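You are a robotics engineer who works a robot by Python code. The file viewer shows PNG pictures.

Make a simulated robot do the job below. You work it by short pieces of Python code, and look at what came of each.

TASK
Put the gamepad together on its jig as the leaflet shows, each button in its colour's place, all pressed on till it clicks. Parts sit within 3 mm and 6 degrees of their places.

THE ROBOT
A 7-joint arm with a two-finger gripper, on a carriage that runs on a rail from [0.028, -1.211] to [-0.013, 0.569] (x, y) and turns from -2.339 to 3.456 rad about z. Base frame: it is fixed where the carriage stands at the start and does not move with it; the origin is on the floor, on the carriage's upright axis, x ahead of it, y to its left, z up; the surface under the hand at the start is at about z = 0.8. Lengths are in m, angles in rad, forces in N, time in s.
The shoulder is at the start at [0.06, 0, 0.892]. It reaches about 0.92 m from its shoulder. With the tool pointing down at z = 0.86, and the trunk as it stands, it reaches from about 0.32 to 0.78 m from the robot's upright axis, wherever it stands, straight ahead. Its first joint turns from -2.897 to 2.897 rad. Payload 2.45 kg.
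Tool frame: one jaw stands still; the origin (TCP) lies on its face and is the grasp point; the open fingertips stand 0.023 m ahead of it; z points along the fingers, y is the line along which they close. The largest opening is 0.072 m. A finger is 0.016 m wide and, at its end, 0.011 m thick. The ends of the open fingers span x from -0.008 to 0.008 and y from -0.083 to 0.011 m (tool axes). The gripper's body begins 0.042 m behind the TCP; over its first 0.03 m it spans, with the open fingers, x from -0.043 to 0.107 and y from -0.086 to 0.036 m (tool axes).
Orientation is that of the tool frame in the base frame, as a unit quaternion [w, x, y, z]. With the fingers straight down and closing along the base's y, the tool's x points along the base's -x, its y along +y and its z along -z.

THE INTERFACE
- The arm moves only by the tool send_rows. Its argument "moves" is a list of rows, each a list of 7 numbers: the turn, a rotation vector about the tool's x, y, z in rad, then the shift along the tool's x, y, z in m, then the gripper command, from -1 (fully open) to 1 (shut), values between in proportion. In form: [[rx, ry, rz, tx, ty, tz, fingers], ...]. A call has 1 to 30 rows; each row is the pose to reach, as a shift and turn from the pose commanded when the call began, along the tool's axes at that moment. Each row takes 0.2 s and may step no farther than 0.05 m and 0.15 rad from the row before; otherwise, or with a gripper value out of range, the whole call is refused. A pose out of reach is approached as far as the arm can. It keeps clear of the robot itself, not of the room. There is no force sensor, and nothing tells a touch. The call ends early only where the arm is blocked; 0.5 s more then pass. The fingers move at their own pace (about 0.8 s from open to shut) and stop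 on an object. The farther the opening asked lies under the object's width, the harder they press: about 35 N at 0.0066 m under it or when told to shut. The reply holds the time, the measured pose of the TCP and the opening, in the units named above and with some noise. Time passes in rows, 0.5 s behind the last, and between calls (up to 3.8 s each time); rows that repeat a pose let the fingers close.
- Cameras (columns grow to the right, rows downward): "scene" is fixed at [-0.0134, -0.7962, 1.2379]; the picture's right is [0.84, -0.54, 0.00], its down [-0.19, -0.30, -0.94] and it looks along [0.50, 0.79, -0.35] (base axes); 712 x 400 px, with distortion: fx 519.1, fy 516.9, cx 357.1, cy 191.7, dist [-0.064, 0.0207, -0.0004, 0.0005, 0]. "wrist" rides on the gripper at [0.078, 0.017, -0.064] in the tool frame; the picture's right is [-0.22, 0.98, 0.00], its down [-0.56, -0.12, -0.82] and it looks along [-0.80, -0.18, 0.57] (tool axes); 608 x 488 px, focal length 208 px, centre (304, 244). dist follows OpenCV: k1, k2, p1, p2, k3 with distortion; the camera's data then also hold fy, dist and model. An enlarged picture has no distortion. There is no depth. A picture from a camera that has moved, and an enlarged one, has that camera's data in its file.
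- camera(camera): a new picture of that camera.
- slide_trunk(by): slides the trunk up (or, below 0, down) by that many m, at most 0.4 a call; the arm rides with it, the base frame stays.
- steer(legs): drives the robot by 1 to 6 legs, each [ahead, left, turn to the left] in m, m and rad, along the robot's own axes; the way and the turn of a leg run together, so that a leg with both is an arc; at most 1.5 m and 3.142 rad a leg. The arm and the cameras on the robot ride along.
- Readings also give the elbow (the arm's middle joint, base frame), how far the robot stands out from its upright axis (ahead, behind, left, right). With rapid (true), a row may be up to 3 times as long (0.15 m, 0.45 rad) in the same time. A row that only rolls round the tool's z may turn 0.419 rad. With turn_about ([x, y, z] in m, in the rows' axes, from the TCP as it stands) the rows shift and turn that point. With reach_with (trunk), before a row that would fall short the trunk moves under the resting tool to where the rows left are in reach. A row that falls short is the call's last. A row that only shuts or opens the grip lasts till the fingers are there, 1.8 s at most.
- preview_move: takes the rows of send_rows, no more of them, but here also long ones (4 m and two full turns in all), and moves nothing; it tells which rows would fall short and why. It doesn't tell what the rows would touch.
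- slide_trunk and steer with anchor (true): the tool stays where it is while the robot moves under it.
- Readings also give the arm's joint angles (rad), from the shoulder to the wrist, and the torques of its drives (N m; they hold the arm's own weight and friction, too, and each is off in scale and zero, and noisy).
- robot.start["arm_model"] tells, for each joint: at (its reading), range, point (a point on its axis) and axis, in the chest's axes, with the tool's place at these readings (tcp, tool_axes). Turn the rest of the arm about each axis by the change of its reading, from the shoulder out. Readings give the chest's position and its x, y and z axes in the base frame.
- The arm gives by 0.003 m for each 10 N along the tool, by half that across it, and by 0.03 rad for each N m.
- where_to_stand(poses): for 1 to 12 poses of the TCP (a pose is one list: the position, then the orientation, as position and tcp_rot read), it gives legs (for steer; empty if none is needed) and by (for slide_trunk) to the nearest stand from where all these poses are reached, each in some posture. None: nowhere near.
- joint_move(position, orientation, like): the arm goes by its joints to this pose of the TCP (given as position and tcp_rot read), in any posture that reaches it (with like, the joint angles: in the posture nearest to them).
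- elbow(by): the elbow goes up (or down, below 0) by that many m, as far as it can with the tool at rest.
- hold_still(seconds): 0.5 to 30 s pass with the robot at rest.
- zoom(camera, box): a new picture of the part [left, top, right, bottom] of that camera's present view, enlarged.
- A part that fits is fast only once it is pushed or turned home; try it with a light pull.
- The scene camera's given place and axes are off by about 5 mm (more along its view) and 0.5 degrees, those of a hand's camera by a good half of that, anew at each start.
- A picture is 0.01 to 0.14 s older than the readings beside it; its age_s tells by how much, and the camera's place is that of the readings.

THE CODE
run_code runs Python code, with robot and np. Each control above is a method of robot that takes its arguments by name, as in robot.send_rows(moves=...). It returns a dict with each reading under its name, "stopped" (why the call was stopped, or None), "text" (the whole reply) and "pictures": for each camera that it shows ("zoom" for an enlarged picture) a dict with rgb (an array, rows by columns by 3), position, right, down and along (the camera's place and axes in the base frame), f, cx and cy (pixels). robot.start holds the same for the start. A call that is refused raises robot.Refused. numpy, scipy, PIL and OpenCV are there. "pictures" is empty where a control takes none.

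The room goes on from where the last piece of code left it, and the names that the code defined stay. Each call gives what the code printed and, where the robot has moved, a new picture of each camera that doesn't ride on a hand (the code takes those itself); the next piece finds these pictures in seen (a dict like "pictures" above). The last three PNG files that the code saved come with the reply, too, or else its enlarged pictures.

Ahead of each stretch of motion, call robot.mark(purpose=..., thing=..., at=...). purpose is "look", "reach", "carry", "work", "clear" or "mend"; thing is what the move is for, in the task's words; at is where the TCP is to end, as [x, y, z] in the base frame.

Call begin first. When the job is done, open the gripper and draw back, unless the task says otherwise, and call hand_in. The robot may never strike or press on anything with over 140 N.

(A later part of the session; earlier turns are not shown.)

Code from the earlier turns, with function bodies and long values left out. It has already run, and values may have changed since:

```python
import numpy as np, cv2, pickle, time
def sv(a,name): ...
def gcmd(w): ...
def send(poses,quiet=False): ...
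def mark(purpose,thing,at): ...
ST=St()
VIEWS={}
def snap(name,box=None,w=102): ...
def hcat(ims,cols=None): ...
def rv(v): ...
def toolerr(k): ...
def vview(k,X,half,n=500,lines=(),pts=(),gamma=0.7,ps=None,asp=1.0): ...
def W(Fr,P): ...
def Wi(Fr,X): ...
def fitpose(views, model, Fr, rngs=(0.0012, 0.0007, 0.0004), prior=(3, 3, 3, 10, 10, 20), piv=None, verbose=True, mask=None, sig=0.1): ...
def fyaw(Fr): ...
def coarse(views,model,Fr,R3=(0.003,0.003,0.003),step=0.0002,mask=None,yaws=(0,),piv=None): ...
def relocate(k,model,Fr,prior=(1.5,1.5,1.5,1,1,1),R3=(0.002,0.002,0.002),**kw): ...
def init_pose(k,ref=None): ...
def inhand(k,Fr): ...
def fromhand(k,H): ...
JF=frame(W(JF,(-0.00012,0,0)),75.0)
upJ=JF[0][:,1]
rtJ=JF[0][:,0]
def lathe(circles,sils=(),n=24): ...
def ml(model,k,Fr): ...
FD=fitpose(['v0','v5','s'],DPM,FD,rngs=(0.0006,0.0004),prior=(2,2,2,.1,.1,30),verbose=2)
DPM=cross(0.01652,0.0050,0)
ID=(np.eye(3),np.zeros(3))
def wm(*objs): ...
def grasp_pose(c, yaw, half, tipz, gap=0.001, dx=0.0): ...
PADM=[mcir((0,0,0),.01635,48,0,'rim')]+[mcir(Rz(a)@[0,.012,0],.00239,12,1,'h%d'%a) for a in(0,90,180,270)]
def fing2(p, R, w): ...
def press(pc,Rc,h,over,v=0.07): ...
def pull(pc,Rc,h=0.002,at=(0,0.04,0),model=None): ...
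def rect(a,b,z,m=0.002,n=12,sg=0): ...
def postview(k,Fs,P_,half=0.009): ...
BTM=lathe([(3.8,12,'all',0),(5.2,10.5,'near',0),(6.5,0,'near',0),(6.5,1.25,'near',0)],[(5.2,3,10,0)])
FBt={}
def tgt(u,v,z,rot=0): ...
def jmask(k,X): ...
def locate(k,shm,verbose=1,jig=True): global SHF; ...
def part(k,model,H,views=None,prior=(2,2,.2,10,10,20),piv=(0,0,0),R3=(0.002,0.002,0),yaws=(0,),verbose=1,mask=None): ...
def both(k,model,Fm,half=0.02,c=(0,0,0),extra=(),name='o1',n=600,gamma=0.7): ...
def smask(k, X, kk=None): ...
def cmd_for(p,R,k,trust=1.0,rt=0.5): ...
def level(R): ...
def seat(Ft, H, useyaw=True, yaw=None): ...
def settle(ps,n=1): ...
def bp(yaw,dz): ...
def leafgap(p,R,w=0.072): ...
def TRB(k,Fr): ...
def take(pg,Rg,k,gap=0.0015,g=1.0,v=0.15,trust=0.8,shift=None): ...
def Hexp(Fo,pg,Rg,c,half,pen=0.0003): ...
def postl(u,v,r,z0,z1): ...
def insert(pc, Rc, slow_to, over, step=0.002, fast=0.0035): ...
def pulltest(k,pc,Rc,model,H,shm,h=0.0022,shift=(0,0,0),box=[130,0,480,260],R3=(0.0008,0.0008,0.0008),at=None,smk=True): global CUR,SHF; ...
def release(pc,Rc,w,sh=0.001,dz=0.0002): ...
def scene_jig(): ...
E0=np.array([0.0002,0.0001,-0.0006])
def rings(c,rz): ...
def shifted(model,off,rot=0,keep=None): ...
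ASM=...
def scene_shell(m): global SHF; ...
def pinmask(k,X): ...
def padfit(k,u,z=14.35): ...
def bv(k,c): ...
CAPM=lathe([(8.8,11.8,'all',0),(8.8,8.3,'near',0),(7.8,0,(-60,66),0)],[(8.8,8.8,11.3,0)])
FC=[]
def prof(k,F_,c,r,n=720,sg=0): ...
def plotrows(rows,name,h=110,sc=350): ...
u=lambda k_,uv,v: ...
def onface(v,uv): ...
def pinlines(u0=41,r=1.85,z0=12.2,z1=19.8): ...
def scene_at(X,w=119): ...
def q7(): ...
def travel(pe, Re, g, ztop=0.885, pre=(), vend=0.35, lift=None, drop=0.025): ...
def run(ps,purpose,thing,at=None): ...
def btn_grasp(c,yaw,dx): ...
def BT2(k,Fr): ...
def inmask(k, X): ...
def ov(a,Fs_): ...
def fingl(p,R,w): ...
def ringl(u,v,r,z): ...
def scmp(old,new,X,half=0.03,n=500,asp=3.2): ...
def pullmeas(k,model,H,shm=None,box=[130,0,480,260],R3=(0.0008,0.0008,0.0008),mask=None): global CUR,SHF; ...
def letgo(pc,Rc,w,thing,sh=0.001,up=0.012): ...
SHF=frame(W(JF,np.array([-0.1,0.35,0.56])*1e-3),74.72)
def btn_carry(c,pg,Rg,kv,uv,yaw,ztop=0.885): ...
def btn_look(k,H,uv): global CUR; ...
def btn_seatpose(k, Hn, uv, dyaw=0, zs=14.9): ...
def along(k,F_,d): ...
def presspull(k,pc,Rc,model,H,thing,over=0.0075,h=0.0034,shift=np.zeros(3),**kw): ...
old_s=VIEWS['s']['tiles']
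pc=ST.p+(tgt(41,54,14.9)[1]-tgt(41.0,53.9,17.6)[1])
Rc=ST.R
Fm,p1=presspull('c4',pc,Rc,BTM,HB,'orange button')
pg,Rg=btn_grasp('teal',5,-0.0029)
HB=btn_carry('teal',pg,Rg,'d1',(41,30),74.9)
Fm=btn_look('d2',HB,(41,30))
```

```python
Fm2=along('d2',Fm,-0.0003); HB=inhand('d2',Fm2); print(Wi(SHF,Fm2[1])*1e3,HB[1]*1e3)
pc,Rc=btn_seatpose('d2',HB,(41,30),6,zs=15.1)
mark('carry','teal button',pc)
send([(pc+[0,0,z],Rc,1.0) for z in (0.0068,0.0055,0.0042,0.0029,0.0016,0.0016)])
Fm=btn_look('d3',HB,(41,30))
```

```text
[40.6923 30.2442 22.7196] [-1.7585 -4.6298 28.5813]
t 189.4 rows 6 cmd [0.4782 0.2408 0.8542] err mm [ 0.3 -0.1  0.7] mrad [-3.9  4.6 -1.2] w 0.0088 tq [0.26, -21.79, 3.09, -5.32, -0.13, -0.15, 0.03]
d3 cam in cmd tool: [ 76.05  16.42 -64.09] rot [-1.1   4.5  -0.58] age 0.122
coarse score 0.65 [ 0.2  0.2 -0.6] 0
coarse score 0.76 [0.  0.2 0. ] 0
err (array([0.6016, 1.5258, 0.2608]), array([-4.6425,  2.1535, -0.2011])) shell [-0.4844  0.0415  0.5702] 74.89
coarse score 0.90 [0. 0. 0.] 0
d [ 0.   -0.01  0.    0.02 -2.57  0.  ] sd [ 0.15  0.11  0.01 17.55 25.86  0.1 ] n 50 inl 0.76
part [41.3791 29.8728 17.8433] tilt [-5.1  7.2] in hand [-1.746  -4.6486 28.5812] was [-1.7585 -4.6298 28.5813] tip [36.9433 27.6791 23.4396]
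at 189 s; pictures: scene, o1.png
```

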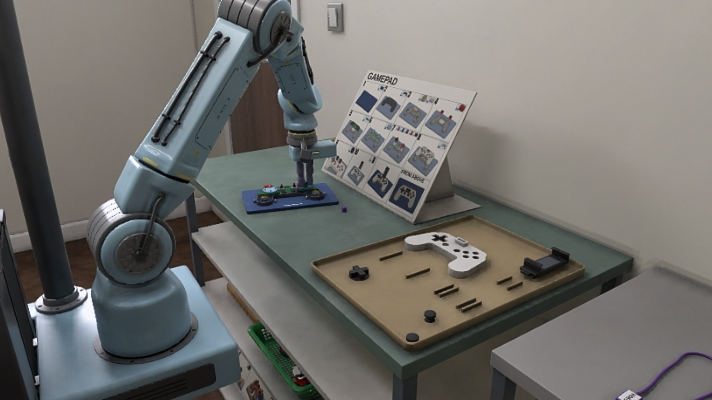

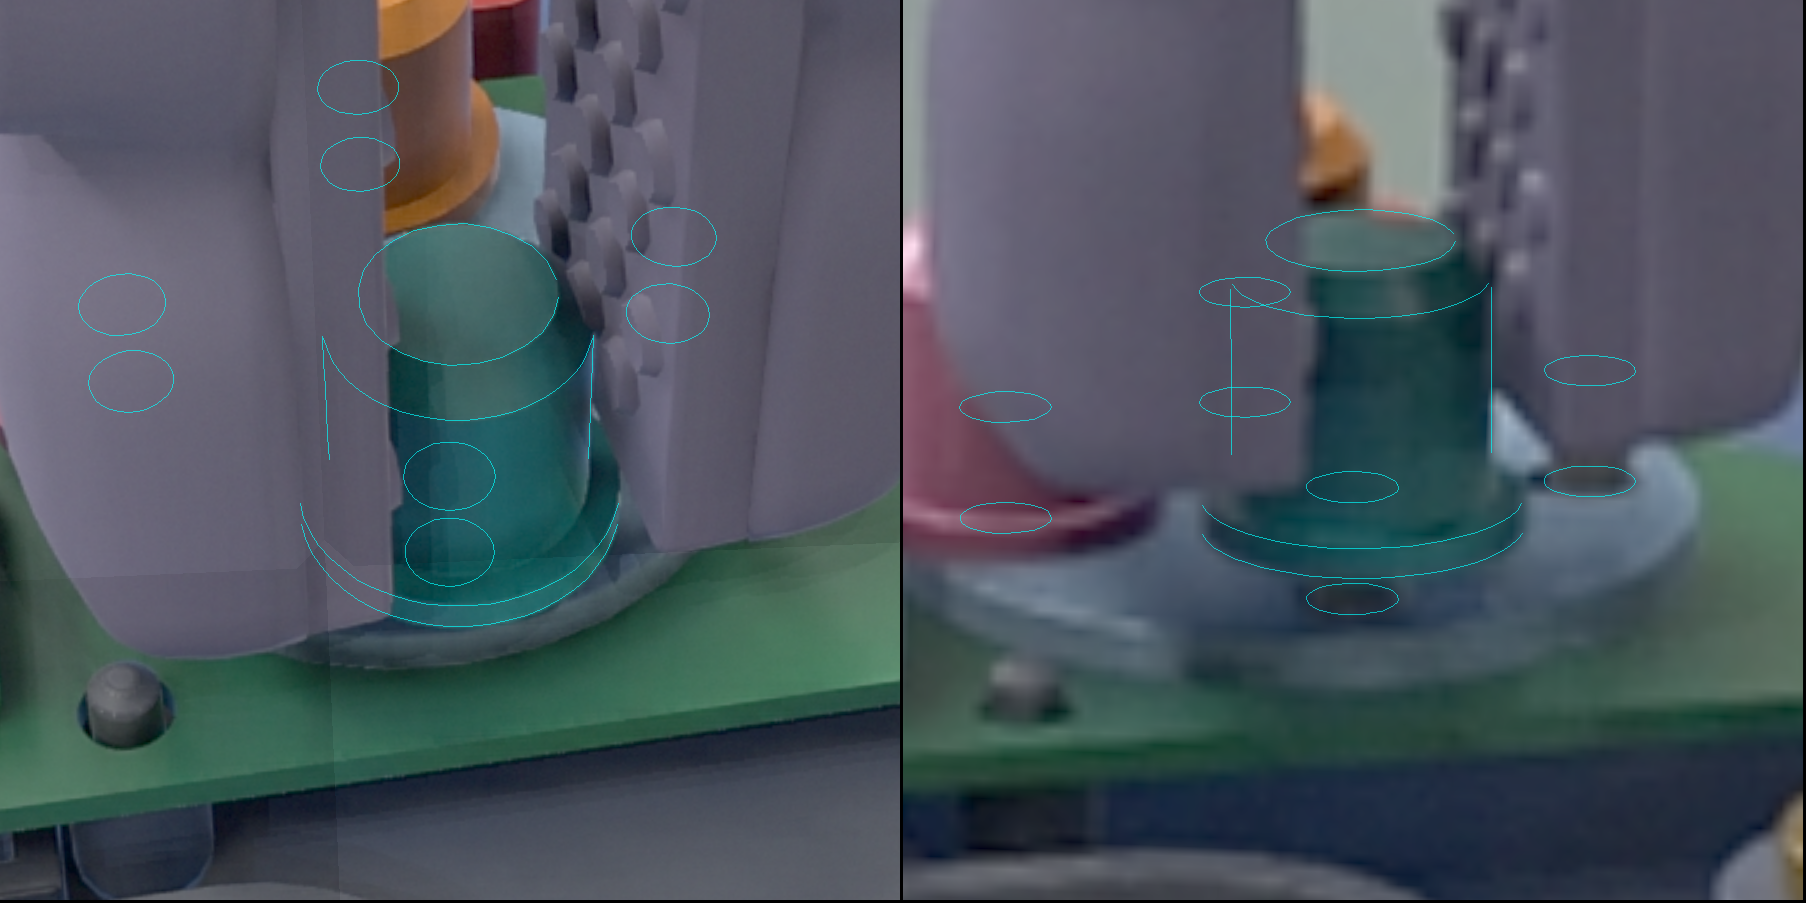

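```python
old_s=VIEWS['s']['tiles']
pc=ST.p+(tgt(41,30,15.1)[1]-tgt(41.25,29.9,17.5)[1]); Rc=ST.R
Fm,p1=presspull('d4',pc,Rc,BTM,HB,'teal button',h=0.003,shift=0.0004*rtJ)
sv(scmp(old_s,VIEWS['s']['tiles'],tgt(0,30,10)[1],0.028,560),'o1')
for yw in(-15,20,60,90,120,150,165): 
    pg,Rg=btn_grasp('purple',yw,-0.0029); print(yw,round(leafgap(pg,Rg,0.017),3))
```

```text
t 190.7 rows 6 cmd [0.478  0.241  0.8443] err mm [-0.2  0.5  7.7] mrad [-1.7 -4.1 -2.5] w 0.0088 tq [-1.09, -11.73, 1.31, -1.49, -0.05, -0.5, 0.02]
t 191.8 rows 4 cmd [0.4784 0.2408 0.8548] err mm [ 1.1 -0.8  0.7] mrad [-4.1  1.7  0.3] w 0.0088 tq [0.1, -22.83, 3.53, -5.71, -0.04, 0.01, -0.02]
d4 cam in cmd tool: [ 76.56  16.11 -63.69] rot [ 0.2   4.8  -0.94] age 0.091
coarse score 0.49 [0.4 0.2 0. ] 0
coarse score 0.41 [1.4 0.4 0. ] 0
part in shell [40.8889 29.5022 16.1567] yaw 0.86 tilt [5.1 9.2] in hand [-1.7308 -4.606  28.5811] was [-1.7585 -4.6298 28.5813] tip [36.5319 27.3462 21.7894]
shell now [ 0.7661 -0.042   1.372 ] 75.08 tilt [-9.3  0.7] rose at the part 1.23
-15 0.066
20 0.05
60 0.031
90 0.036
120 -0.001
150 -0.008
165 -0.001
at 192 s; pictures: scene, o1.png
```

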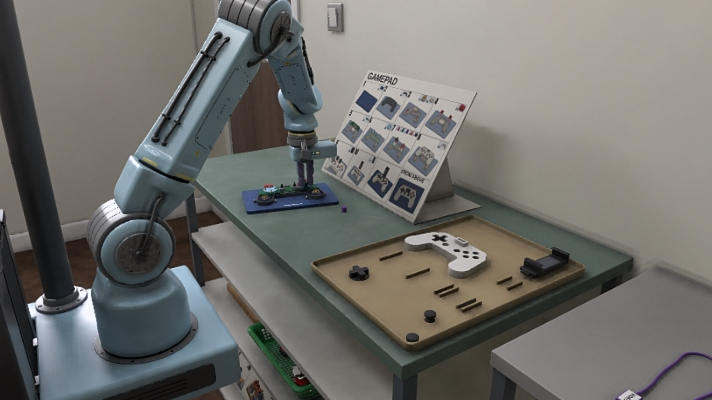

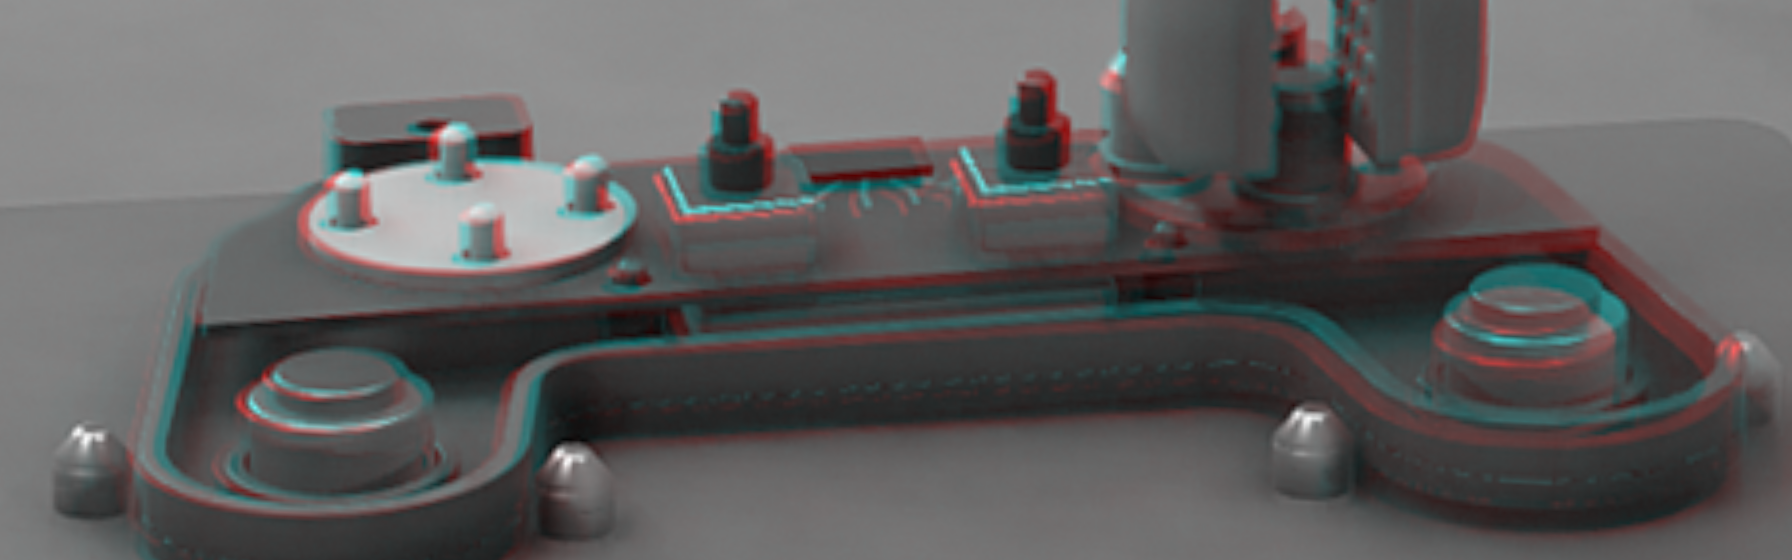

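```python
def tilted(F0,uv,h,piv):
    # shell lifted by h at uv, pivoting on the point piv (mm)
    a=np.r_[np.array(uv,float)-piv,0]; L_=np.linalg.norm(a); ax=np.cross(a/L_,[0,0,1.]); Rl_=rv(ax*h/L_)
    P0=np.r_[piv,0]*1e-3; return (F0[0]@Rl_,W(F0,P0)-F0[0]@Rl_@P0)
def pullfit(k,shm,uv,piv):
    best=None
    for h_ in(0,1.2,2.4,3.4):
        Fs=fitpose([k,'s'],shm,coarse([k,'s'],shm,tilted(SHF,uv,h_,piv),(0.0014,0.0014,0.0006)),rngs=(0.001,0.0006,0.0004),prior=(2,2,2,30,30,10),piv=(0,.03,.005),mask=smask,verbose=1)
        print(h_,'rose %.2f'%((W(Fs,np.r_[uv,0]*1e-3)[2]-SHF[1][2])*1e3),Wi(JF,Fs[1])*1e3,'%.2f'%fyaw(Fs))
pullfit('d4',ASM,(41,30),np.array([-65,5.]))
letgo(p1+[0,0,-0.0002]-0.0003*rtJ,Rc,0.017,'teal button')
pg,Rg=btn_grasp('purple',20,0.0032)
ps=travel(pg-E0+[0,0,0.0125],Rg,gcmd(0.017),ztop=0.882); print(min(leafgap(p,R,0.017) for p,R,g in ps))
run(ps,'reach','purple button',pg); print(q7())
snap('e1',[100,100,420,320]); init_pose('e1'); print(toolerr('e1'))
relocate('e1',wm((BTM,FBt['purple'])),ID,prior=(1,1,.7,.6,.6,1),R3=(0.002,0.002,0)); print(toolerr('e1'))
scene_shell(ASM)
sv(hcat([vview('e1',FBt['purple'][1],0.035,800,ml(BTM,'e1',FBt['purple']))[0],vview('s',tgt(38,42,18)[1],0.025,800,ml(BTM,'s',tgt(29,42,15.1))+ml(BTM,'s',tgt(41,30,15.1)))[0]]),'o1')
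```

```text
coarse score 0.49 [0.  0.  0.6] 0
d [-0.02 -0.08  0.32  0.81 -8.81  0.28] sd [0.04 0.06 0.04 0.8  0.75 0.94] n 698 inl 0.65
0 rose 1.28 [ 0.7959 -0.1134  1.4671] 75.10
coarse score 0.64 [ 0.2 -0.4  0.6] 0
d [-0.15  0.07  0.05 -1.52 -8.46 -2.06] sd [0.04 0.05 0.04 0.78 0.66 0.87] n 769 inl 0.79
1.2 rose 2.20 [ 0.7856 -0.3775  1.9519] 74.96
coarse score 0.72 [ 0.  -0.4  0. ] 0
d [ 0.1   0.09 -0.11 -4.06  2.23 -2.04] sd [0.04 0.05 0.04 0.78 0.66 0.86] n 770 inl 0.79
2.4 rose 2.20 [ 0.7804 -0.3765  1.9536] 74.96
coarse score 0.56 [-0.2 -0.4 -0.6] 0
d [ 0.34  0.1  -0.15 -5.87 11.06 -1.93] sd [0.04 0.05 0.04 0.74 0.63 0.85] n 769 inl 0.77
3.4 rose 2.20 [ 0.785  -0.3722  1.9392] 74.97
0.052079966444543185
t 196.1 rows 14 cmd [0.5158 0.1236 0.8415] err mm [ 0.5 -1.4  1.2] mrad [-2.7  3.6  2.6] w 0.0167 tq [-0.15, -21.95, 1.88, -5.53, -0.1, 0.05, -0.01]
[ 0.05  0.52  0.43  1.9  -0.54  0.92 -0.06]
e1 cam in cmd tool: [ 76.52  16.65 -65.31] rot [ 0.73  3.05 -3.91] age 0.095
(array([1.546 , 0.3261, 1.0086]), array([-1.7323,  2.6184,  3.9085]))
coarse score 0.90 [ 1.  -0.4  0. ] 0
d [-0.16 -0.03  0.18  0.   -0.   -0.  ] sd [0.35 0.11 0.48 0.6  0.6  1.  ] n 107 inl 0.88
(array([0.7064, 0.7571, 0.8333]), array([-1.736 ,  2.6195,  3.9106]))
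coarse score 0.83 [-0.6 -1.   0. ] -0.5
shell [ 0.2947 -0.909   0.5711] 74.59506420848108
at 196 s; pictures: scene, o1.png
```

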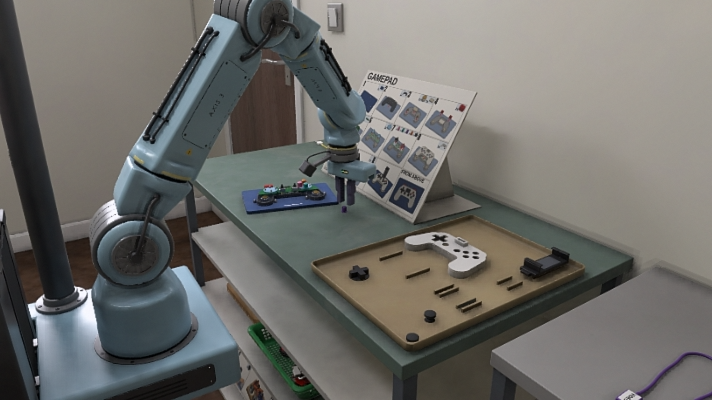

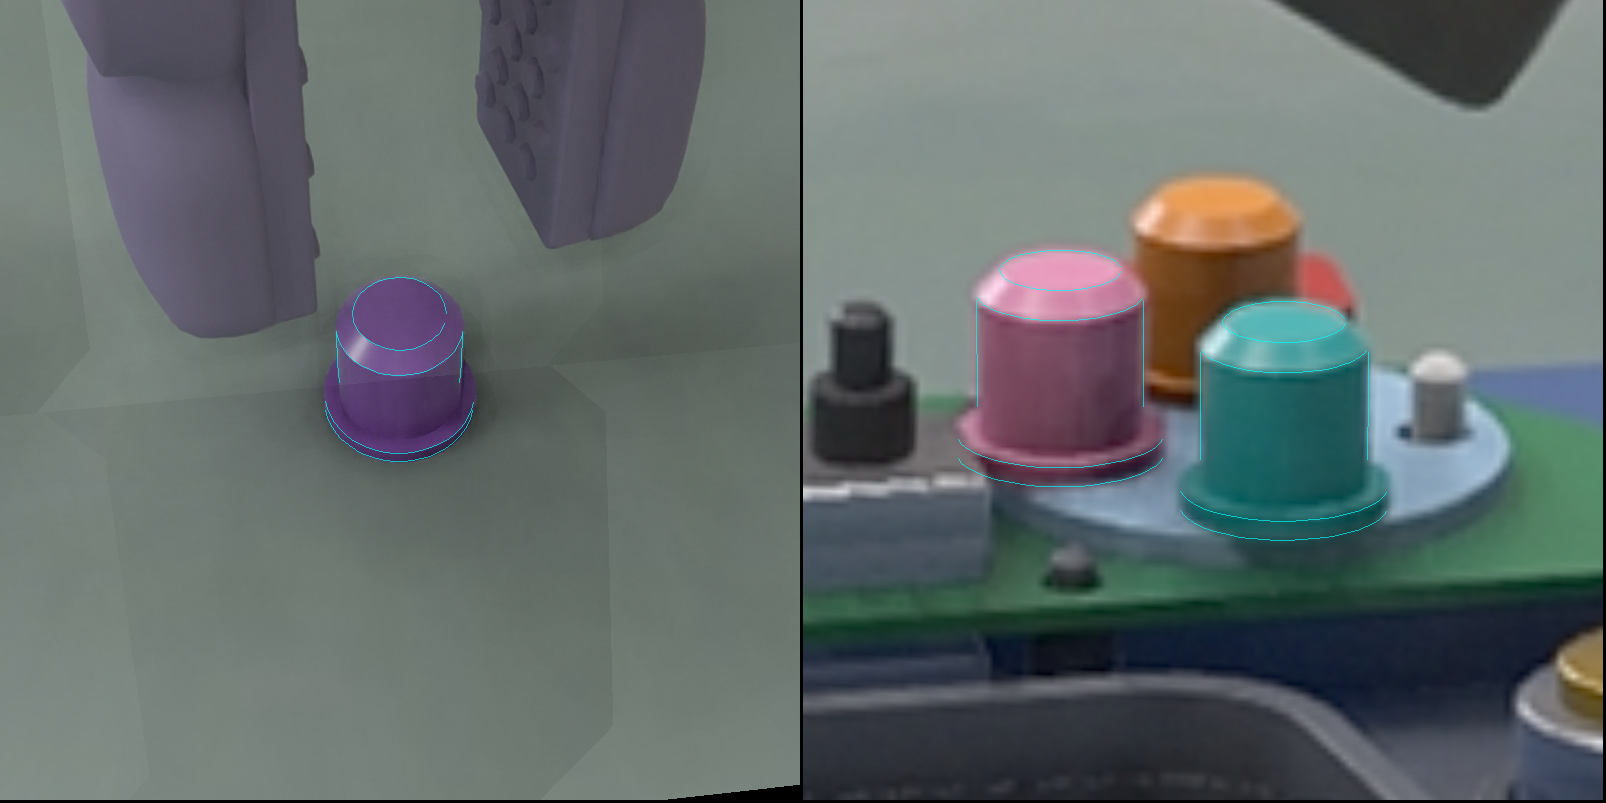

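```python
HB=btn_carry('purple',pg,Rg,'e1',(53,42),-15.4)
Fm=btn_look('e2',HB,(53,42))
```

```text
t 197.7 rows 5 cmd [0.5158 0.122  0.8278] err mm [ 1.5 -0.7  0.6] mrad [-2.7  3.6 -1.4] w 0.0092 tq [0.0, -22.43, 1.95, -5.22, -0.01, 0.05, 0.0]
width 0.0092
t 200.2 rows 12 cmd [0.5028 0.2538 0.8602] err mm [-0.3 -2.4  0.1] mrad [ 2.  -0.3 -4. ] w 0.0092 tq [0.36, -23.85, 1.69, -5.81, -0.05, 0.23, -0.06]
[-0.29  0.55  0.33  1.74 -0.49  1.03  0.7 ]
e2 cam in cmd tool: [ 76.55  16.36 -64.97] rot [-0.04  0.39  1.92] age 0.098
coarse score 0.42 [ 0.8 -1.2  0.8] 0
coarse score 0.66 [0.  0.2 0. ] 0
err (array([ 0.5888, -0.1558, -0.0814]), array([ 0.9117, -0.2386, -1.331 ])) shell [ 0.3822 -0.7881  0.5716] 74.64
coarse score 0.82 [0.2 0.6 0. ] 0
d [ 0.11 -0.06  0.   -6.92 -6.09 -0.  ] sd [ 0.09  0.1   0.01 15.68 15.81  0.1 ] n 73 inl 0.84
part [53.732  41.2206 23.3131] tilt [8.6 2.4] in hand [ 2.853  -4.999  28.7997] was [ 3.2 -4.5 28.8] tip [56.5958 46.2082 29.1173]
at 200 s; pictures: scene, o1.png
```

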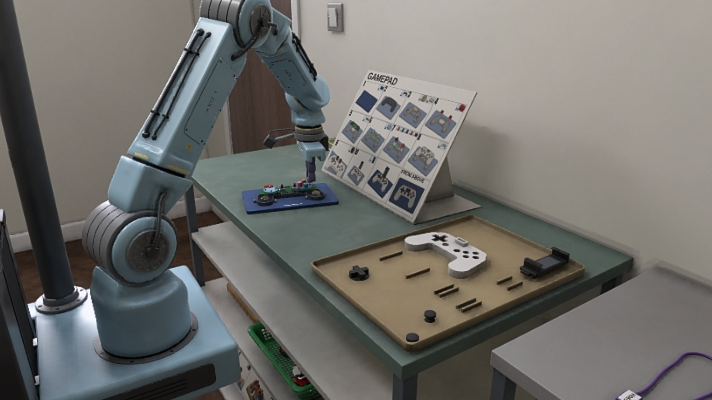

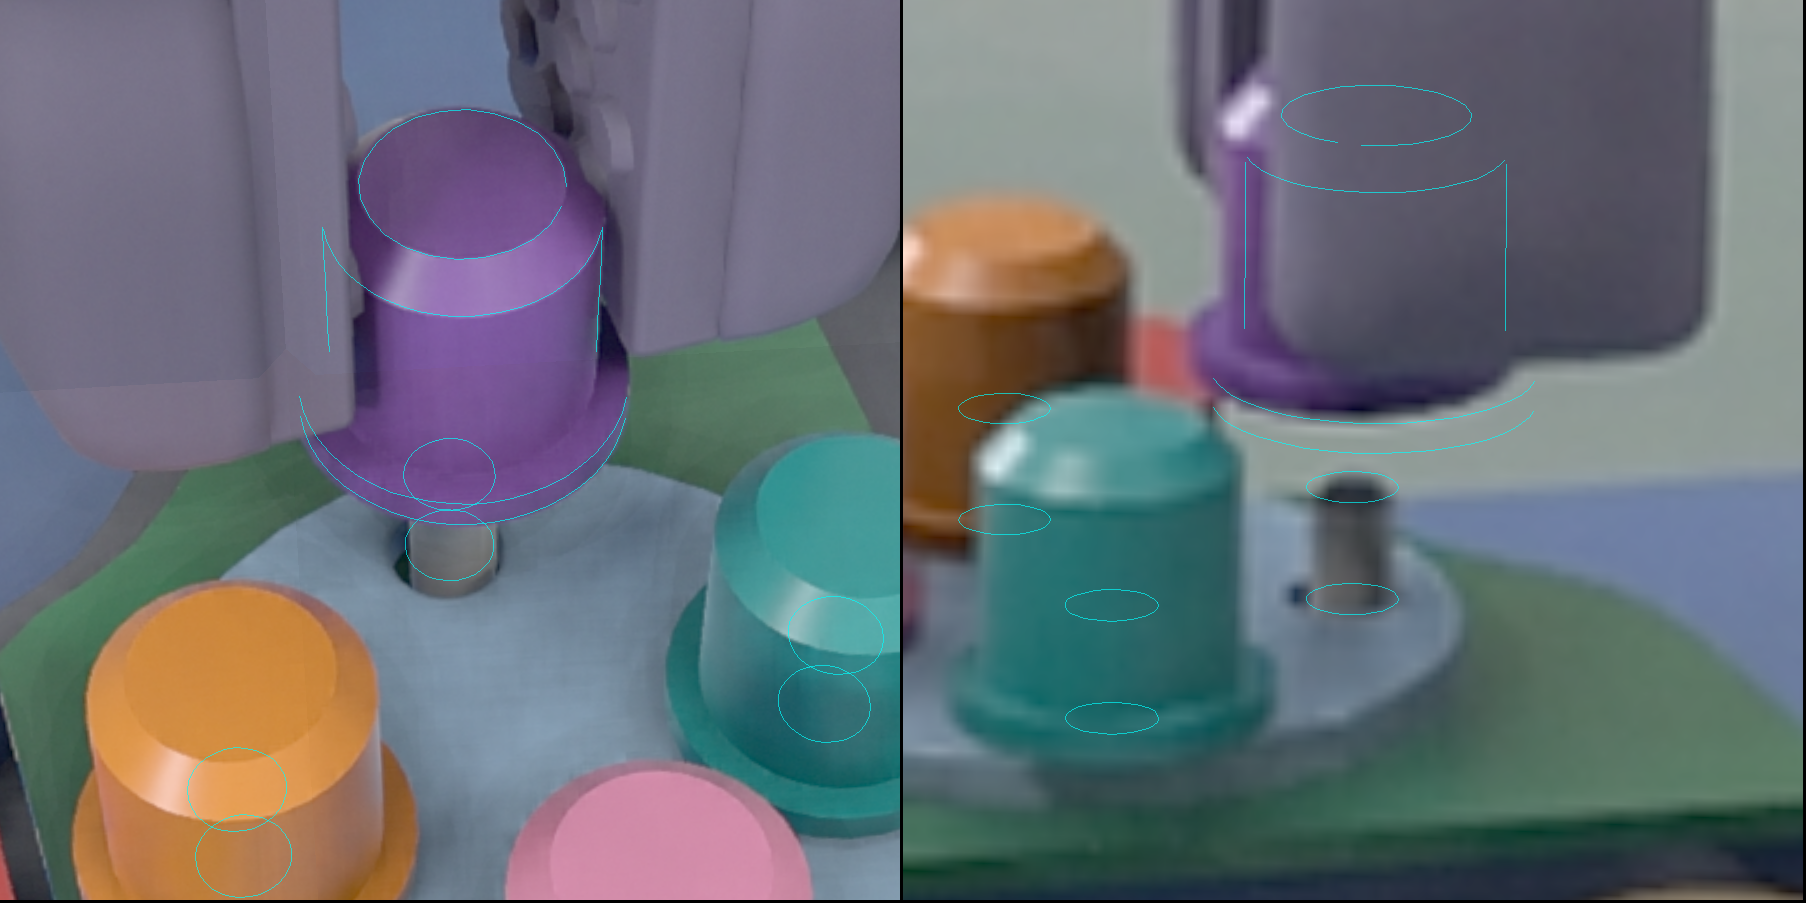

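```python
BTT=lathe([(3.8,12,'all',0),(5.2,10.5,'near',0)])
def btns(which='WNS',z=15.1): return [(BTT,tgt(*dict(W=(29,42),N=(41,54),S=(41,30),E=(53,42))[c],z)) for c in which]
for m_,f in btns():
    F_=fitpose(['e2','s'],m_,f,rngs=(0.0008,0.0004),prior=(1,1,1,.1,.1,.1),verbose=0); print(Wi(SHF,F_[1])*1e3)
relocate('e2',wm(*btns(),(ASM,SHF)),ID,R3=None,prior=(.5,.5,.3,1,1,1),rngs=(0.0008,0.0004)); print(toolerr('e2'))
F_=fromhand('e2',inhand('e2',Fm)); F_=along('e2',F_,-0.0013)
F_=fitpose(['e2'],BTM,F_,rngs=(0.0006,0.0004,0.0003),prior=(1,1,.01,60,60,.1),piv=(0,0,.006),mask=inmask,verbose=1); print(Wi(SHF,F_[1])*1e3,inhand('e2',F_)[1]*1e3)
L=ml(BTM,'e2',F_)+pinlines(z0=14.65,z1=19.4)[2:4]+ml(PADM,'e2',tgt(41,42,14.65))
sv(hcat([vview(q,tgt(48,42,21)[1],0.02,900,ml(BTM,q,F_)+L[6:]+sum([ml(m_,q,f) for m_,f in btns()],[]),gamma=0.6)[0] for q in('e2','s')]),'o1')
```

```text
[28.9879 41.8976 15.0506]
[40.9345 53.8575 15.0811]
[40.9378 29.9374 15.0938]
d [-0.06 -0.02  0.03  0.25 -0.19 -0.13] sd [0.12 0.09 0.12 0.8  0.87 0.69] n 390 inl 0.90
(array([ 0.6429, -0.1389, -0.1187]), array([ 0.6569, -0.0457, -1.2052]))
d [-0.1   0.06  0.    5.86  3.22 -0.  ] sd [ 0.08  0.08  0.01 14.45 15.82  0.1 ] n 71 inl 0.89
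[53.037  41.5583 24.2838] [ 3.5939 -4.6839 27.7938]
at 200 s; pictures: o1.png
```

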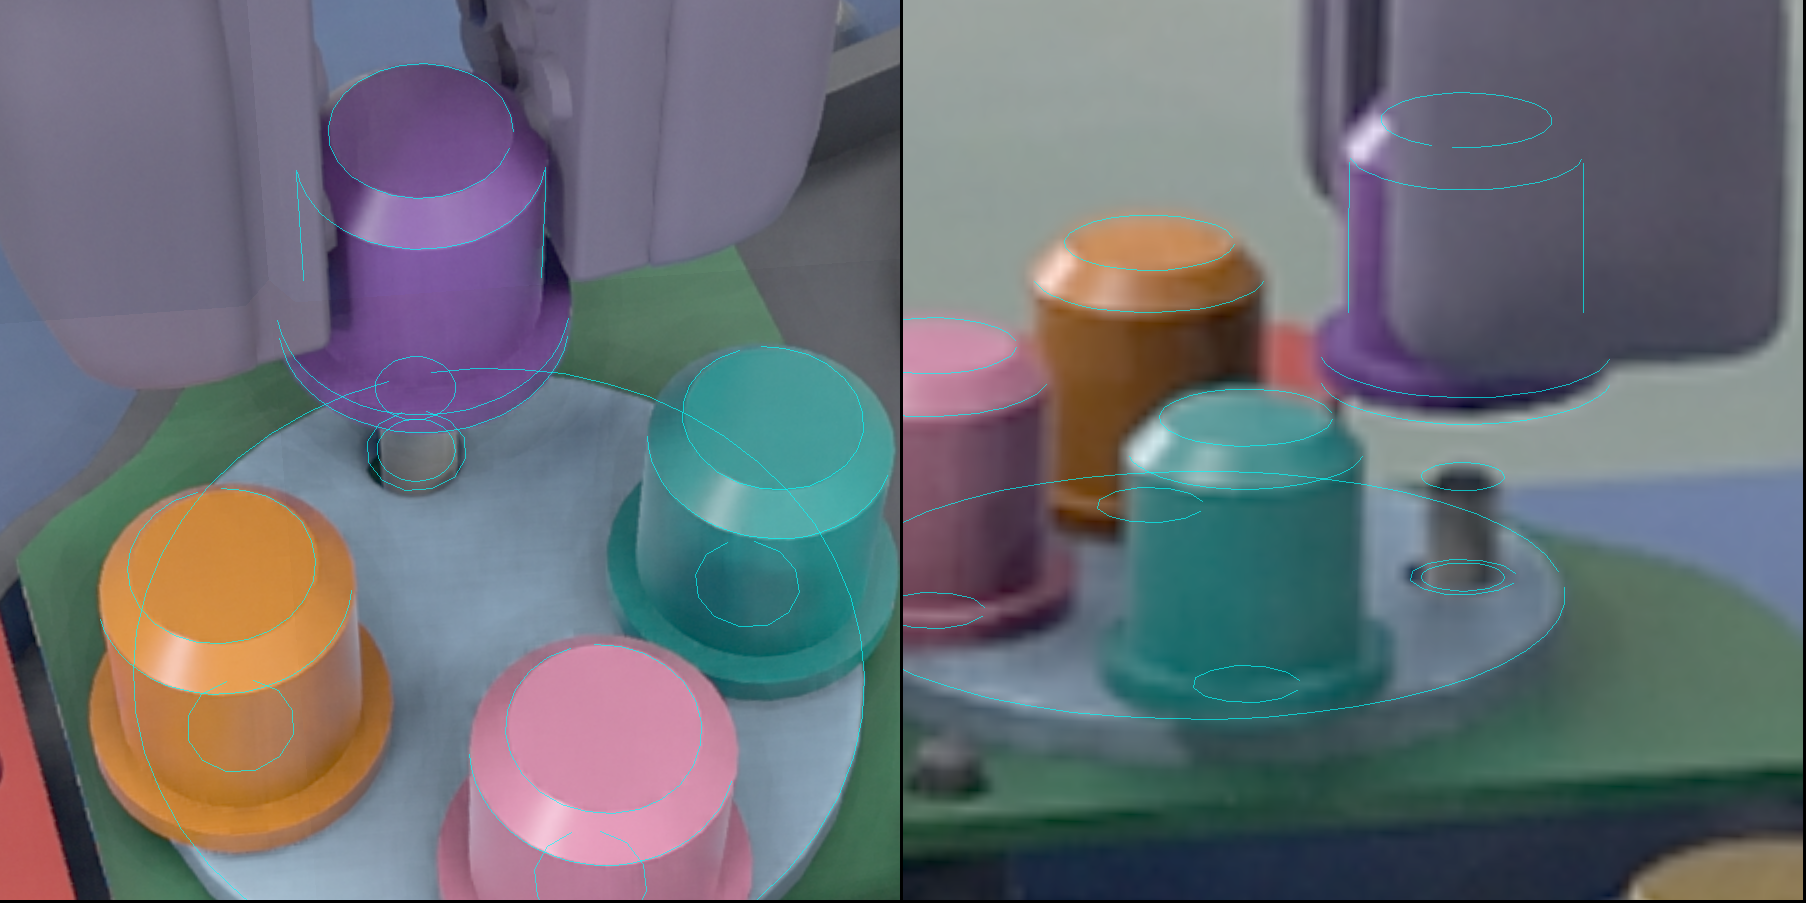

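```python
Fm2=along('e2',F_,-0.0002); HB=inhand('e2',Fm2); print(Wi(SHF,Fm2[1])*1e3,HB[1]*1e3)
pc,Rc=btn_seatpose('e2',HB,(52.95,41.9),0,zs=15.1)
mark('carry','purple button',pc)
send([(pc+[0,0,z],Rc,1.0) for z in (0.0072,0.0055,0.004,0.0026,0.0012,0.0012)])
Fm=btn_look('e3',HB,(53,42))
```

```text
[52.9102 41.5981 24.4333] [ 3.7207 -4.6442 27.6443]
t 201.5 rows 6 cmd [0.5029 0.2541 0.8521] err mm [ 0.1 -0.7  0.5] mrad [ 2.  -0.3 -4. ] w 0.0092 tq [0.15, -23.31, 1.63, -5.35, 0.05, 0.24, -0.03]
e3 cam in cmd tool: [ 76.74  16.22 -65.4 ] rot [-0.93  1.7  -0.74] age 0.099
coarse score 0.37 [ 0.6 -1.6  1.4] 0
coarse score 0.66 [0.  0.2 0. ] 0
err (array([ 0.5447,  0.4185, -0.3392]), array([ 1.9726,  0.4521, -0.066 ])) shell [ 0.3995 -0.7107  0.5744] 74.83
coarse score 0.89 [0. 0. 0.] 0
d [ 0.01  0.04 -0.    5.23 -1.82 -0.  ] sd [ 0.08  0.09  0.01 14.81 15.49  0.1 ] n 72 inl 0.89
part [52.8665 42.146  16.0739] tilt [-1.4  3.8] in hand [ 3.6642 -4.6886 27.6443] was [ 3.7207 -4.6442 27.6443] tip [56.5543 46.8115 20.7228]
at 202 s; pictures: scene, o1.png
```

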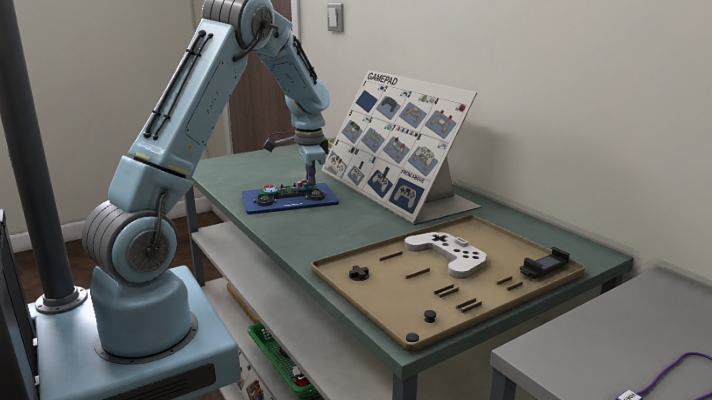

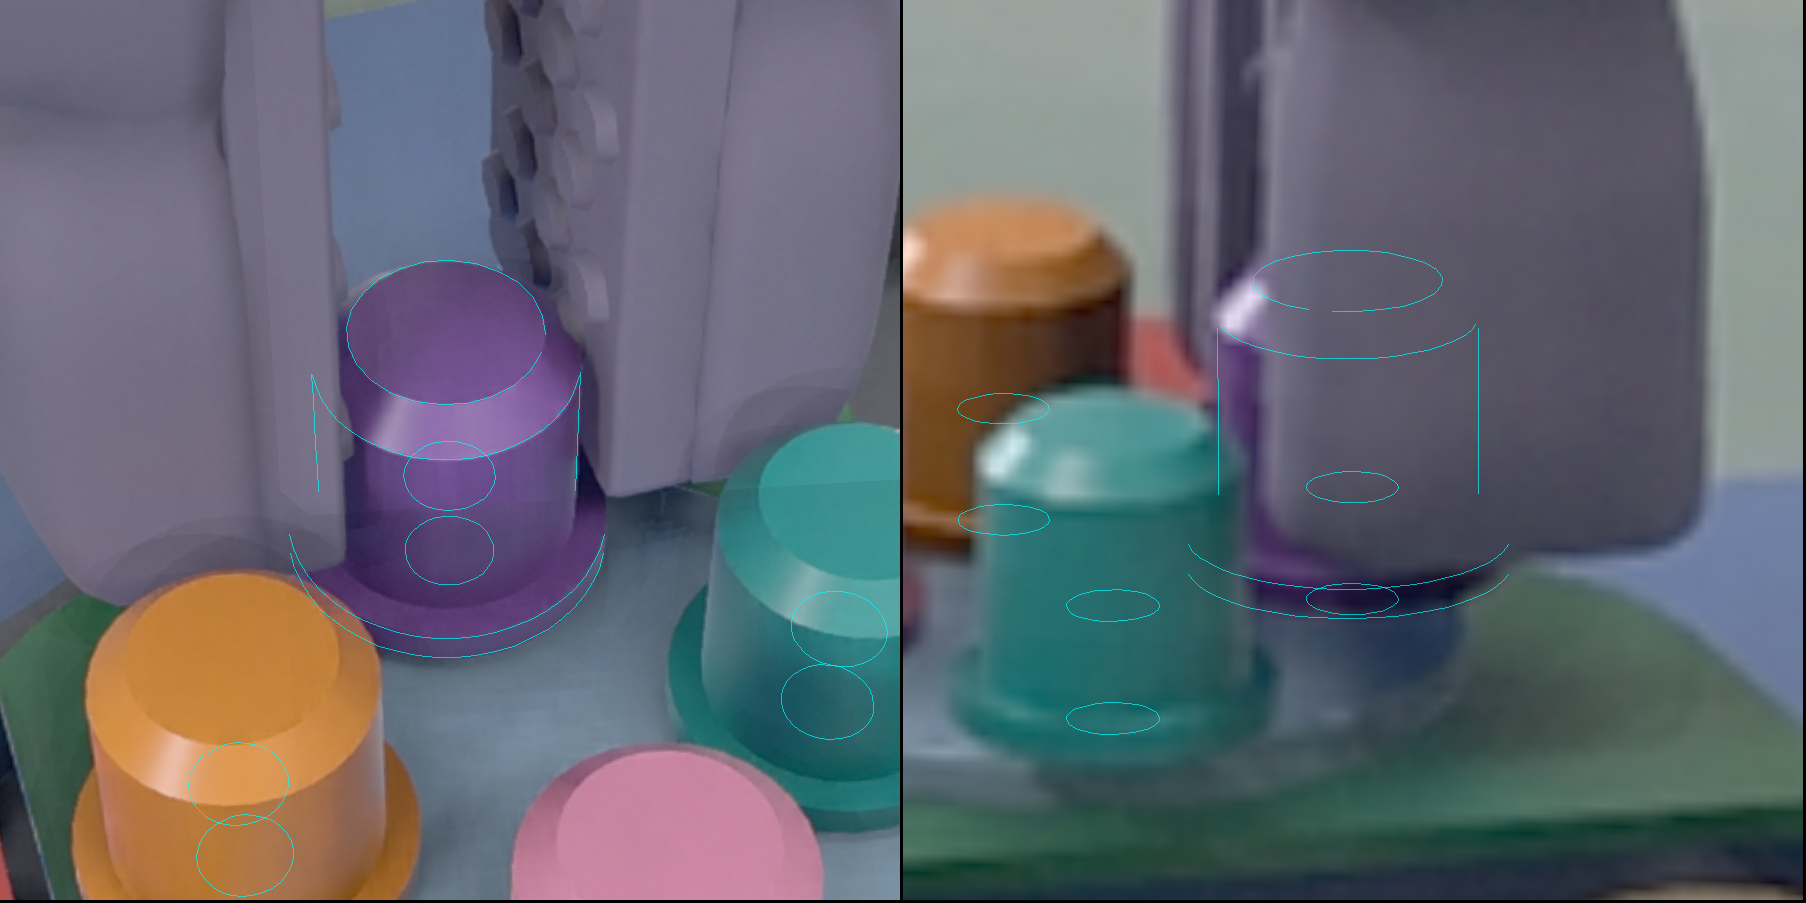

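```python
old_s=VIEWS['s']['tiles']
pc=ST.p+[0,0,-0.001]; Rc=ST.R
Fm,p1=presspull('e4',pc,Rc,BTM,HB,'purple button',h=0.003,shift=0.0006*upJ-0.0003*rtJ)
pullfit('e4',ASM,(53,42),np.array([-65,5.]))
sv(scmp(old_s,VIEWS['s']['tiles'],tgt(0,30,10)[1],0.028,560),'o1')
```

```text
t 202.6 rows 5 cmd [0.5029 0.2541 0.8436] err mm [-0.1 -1.   7.1] mrad [-2.   0.3 -2. ] w 0.0092 tq [-1.09, -15.05, 1.26, -2.73, 0.11, -0.72, 0.04]
t 203.6 rows 4 cmd [0.5027 0.2547 0.8541] err mm [ 0.1 -0.9  1.2] mrad [ 0.  0. -2.] w 0.0092 tq [0.12, -24.4, 1.72, -5.87, 0.07, 0.03, 0.05]
e4 cam in cmd tool: [ 77.55  18.54 -64.5 ] rot [-0.31 -1.4   1.81] age 0.118
coarse score 0.42 [0.8 0.  0.6] 0
coarse score 0.33 [0.2 1.  1.6] 0
part in shell [52.6708 41.9196 15.4079] yaw -110.50 tilt [16.8 -2.6] in hand [ 3.6937 -4.6273 27.6451] was [ 3.7207 -4.6442 27.6443] tip [56.4792 46.4958 20.0108]
shell now [0.2976 0.4644 2.5877] 75.00 tilt [-15.9   8.3] rose at the part 2.77
coarse score 0.33 [-0.2  0.2  0.6] 0
d [-0.18 -0.32  0.43  0.02  3.46  5.74] sd [0.05 0.05 0.03 0.91 0.73 1.13] n 575 inl 0.55
0 rose 0.84 [0.0696 0.3466 1.6012] 75.33
coarse score 0.36 [-0.2  0.   0.6] 0
d [-0.15 -0.01  0.27  3.41 -2.84  5.7 ] sd [0.05 0.05 0.03 0.84 0.69 1.06] n 589 inl 0.61
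1.2 rose 2.26 [0.1227 0.4653 1.9266] 75.33
coarse score 0.55 [0.  0.  0.6] 0
d [-0.23  0.09  0.05  1.73 -7.09  2.7 ] sd [0.04 0.04 0.03 0.74 0.56 0.83] n 704 inl 0.86
2.4 rose 3.44 [0.1669 0.5548 2.3462] 75.16
coarse score 0.64 [-0.2  0.2  0. ] 0
d [ 0.01 -0.1   0.1  -0.63  0.58  2.73] sd [0.04 0.04 0.03 0.76 0.56 0.83] n 704 inl 0.87
3.4 rose 3.45 [0.1588 0.5579 2.3526] 75.16
at 204 s; pictures: scene, o1.png
```

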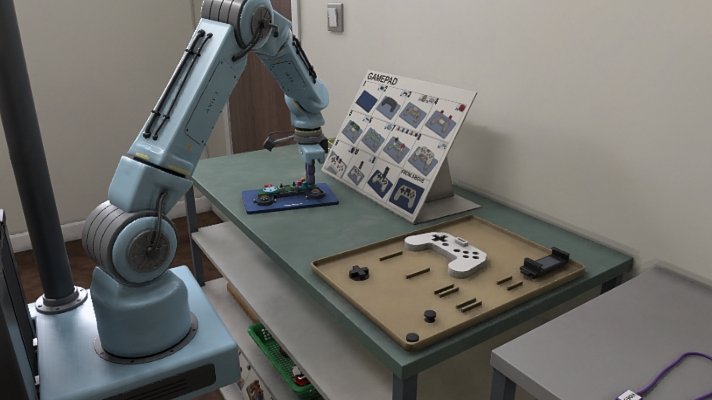

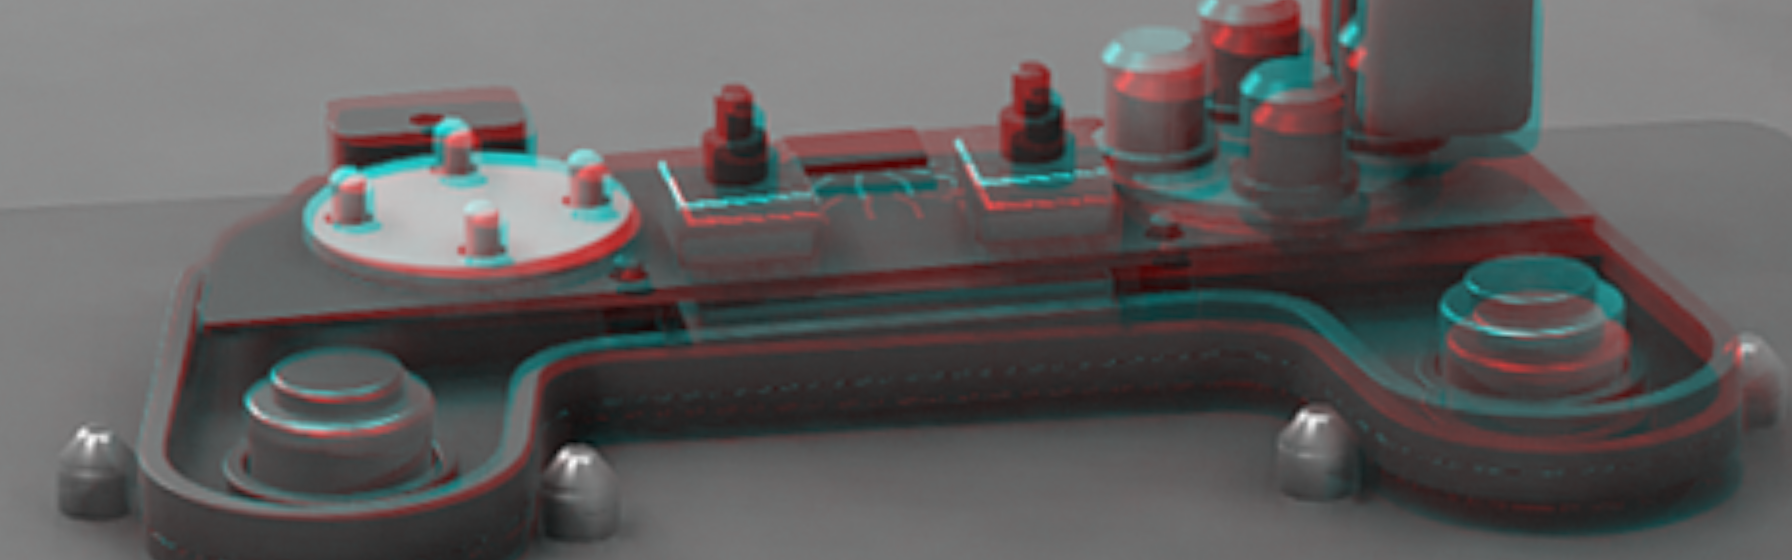

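```python
for e in DPM: print(e[3],np.round(e[0].mean(0)*1e3,2),end='; ')
letgo(p1+[0,0,-0.0003],Rc,0.017,'purple button')
pg,Rg=grasp_pose(FD[1],fyaw(FD),0.0165,0.8035+0.004,gap=0.002)
run(travel(pg-E0+[0,0,0.0135],Rg,gcmd(0.040),ztop=0.885),'reach','D-pad',pg); print(q7())
snap('f1',[100,60,500,320]); init_pose('f1'); print(toolerr('f1'))
relocate('f1',wm((DPM,FD)),ID,prior=(1,1,.7,.6,.6,1),R3=(0.002,0.002,0)); print(toolerr('f1'))
scene_shell(ASM)
sv(hcat([vview('f1',FD[1],0.032,900,ml(DPM,'f1',FD),gamma=0.55)[0],vview('s',tgt(41,42,18)[1],0.025,800,sum([ml(m_,'s',f) for m_,f in btns('WNSE')],[]))[0]]),'o1')
```

```text
x0 [ 0.   16.52  0.  ]; x0 [5.   9.76 0.  ]; x0 [-5.    9.76  0.  ]; x90 [-16.52   0.     0.  ]; x90 [-9.76  5.    0.  ]; x90 [-9.76 -5.    0.  ]; x180 [ -0.   -16.52   0.  ]; x180 [-5.   -9.76  0.  ]; x180 [ 5.   -9.76  0.  ]; x270 [16.52 -0.    0.  ]; x270 [ 9.76 -5.    0.  ]; x270 [9.76 5.   0.  ]; t 208.1 rows 16 cmd [ 0.3893 -0.1323  0.8446] err mm [0.2 0.5 1.9] mrad [ 2.  -0.1 -6.6] w 0.0401 tq [-0.3, -15.39, 0.07, -4.9, -0.1, 0.0, 0.0]
[ 0.56  0.27  0.2   2.29 -0.27  0.69 -0.35]
f1 cam in cmd tool: [ 78.07  18.26 -64.6 ] rot [-3.13 -1.03  5.57] age 0.105
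(array([0.2142, 0.8753, 0.5491]), array([ 2.992 , -1.39  , -5.5718]))
coarse score 0.89 [1. 0. 0.] 0
d [-0.13  0.1   0.25 -0.   -0.02 -0.03] sd [0.3  0.22 0.38 0.6  0.6  0.98] n 66 inl 1.00
(array([-0.652 ,  0.7767,  0.3   ]), array([ 2.9949, -1.3668, -5.5427]))
coarse score 0.82 [-0.4 -0.4  0. ] 0
shell [-0.0755  0.161   0.575 ] 74.90739145805466
at 208 s; pictures: scene, o1.png
```

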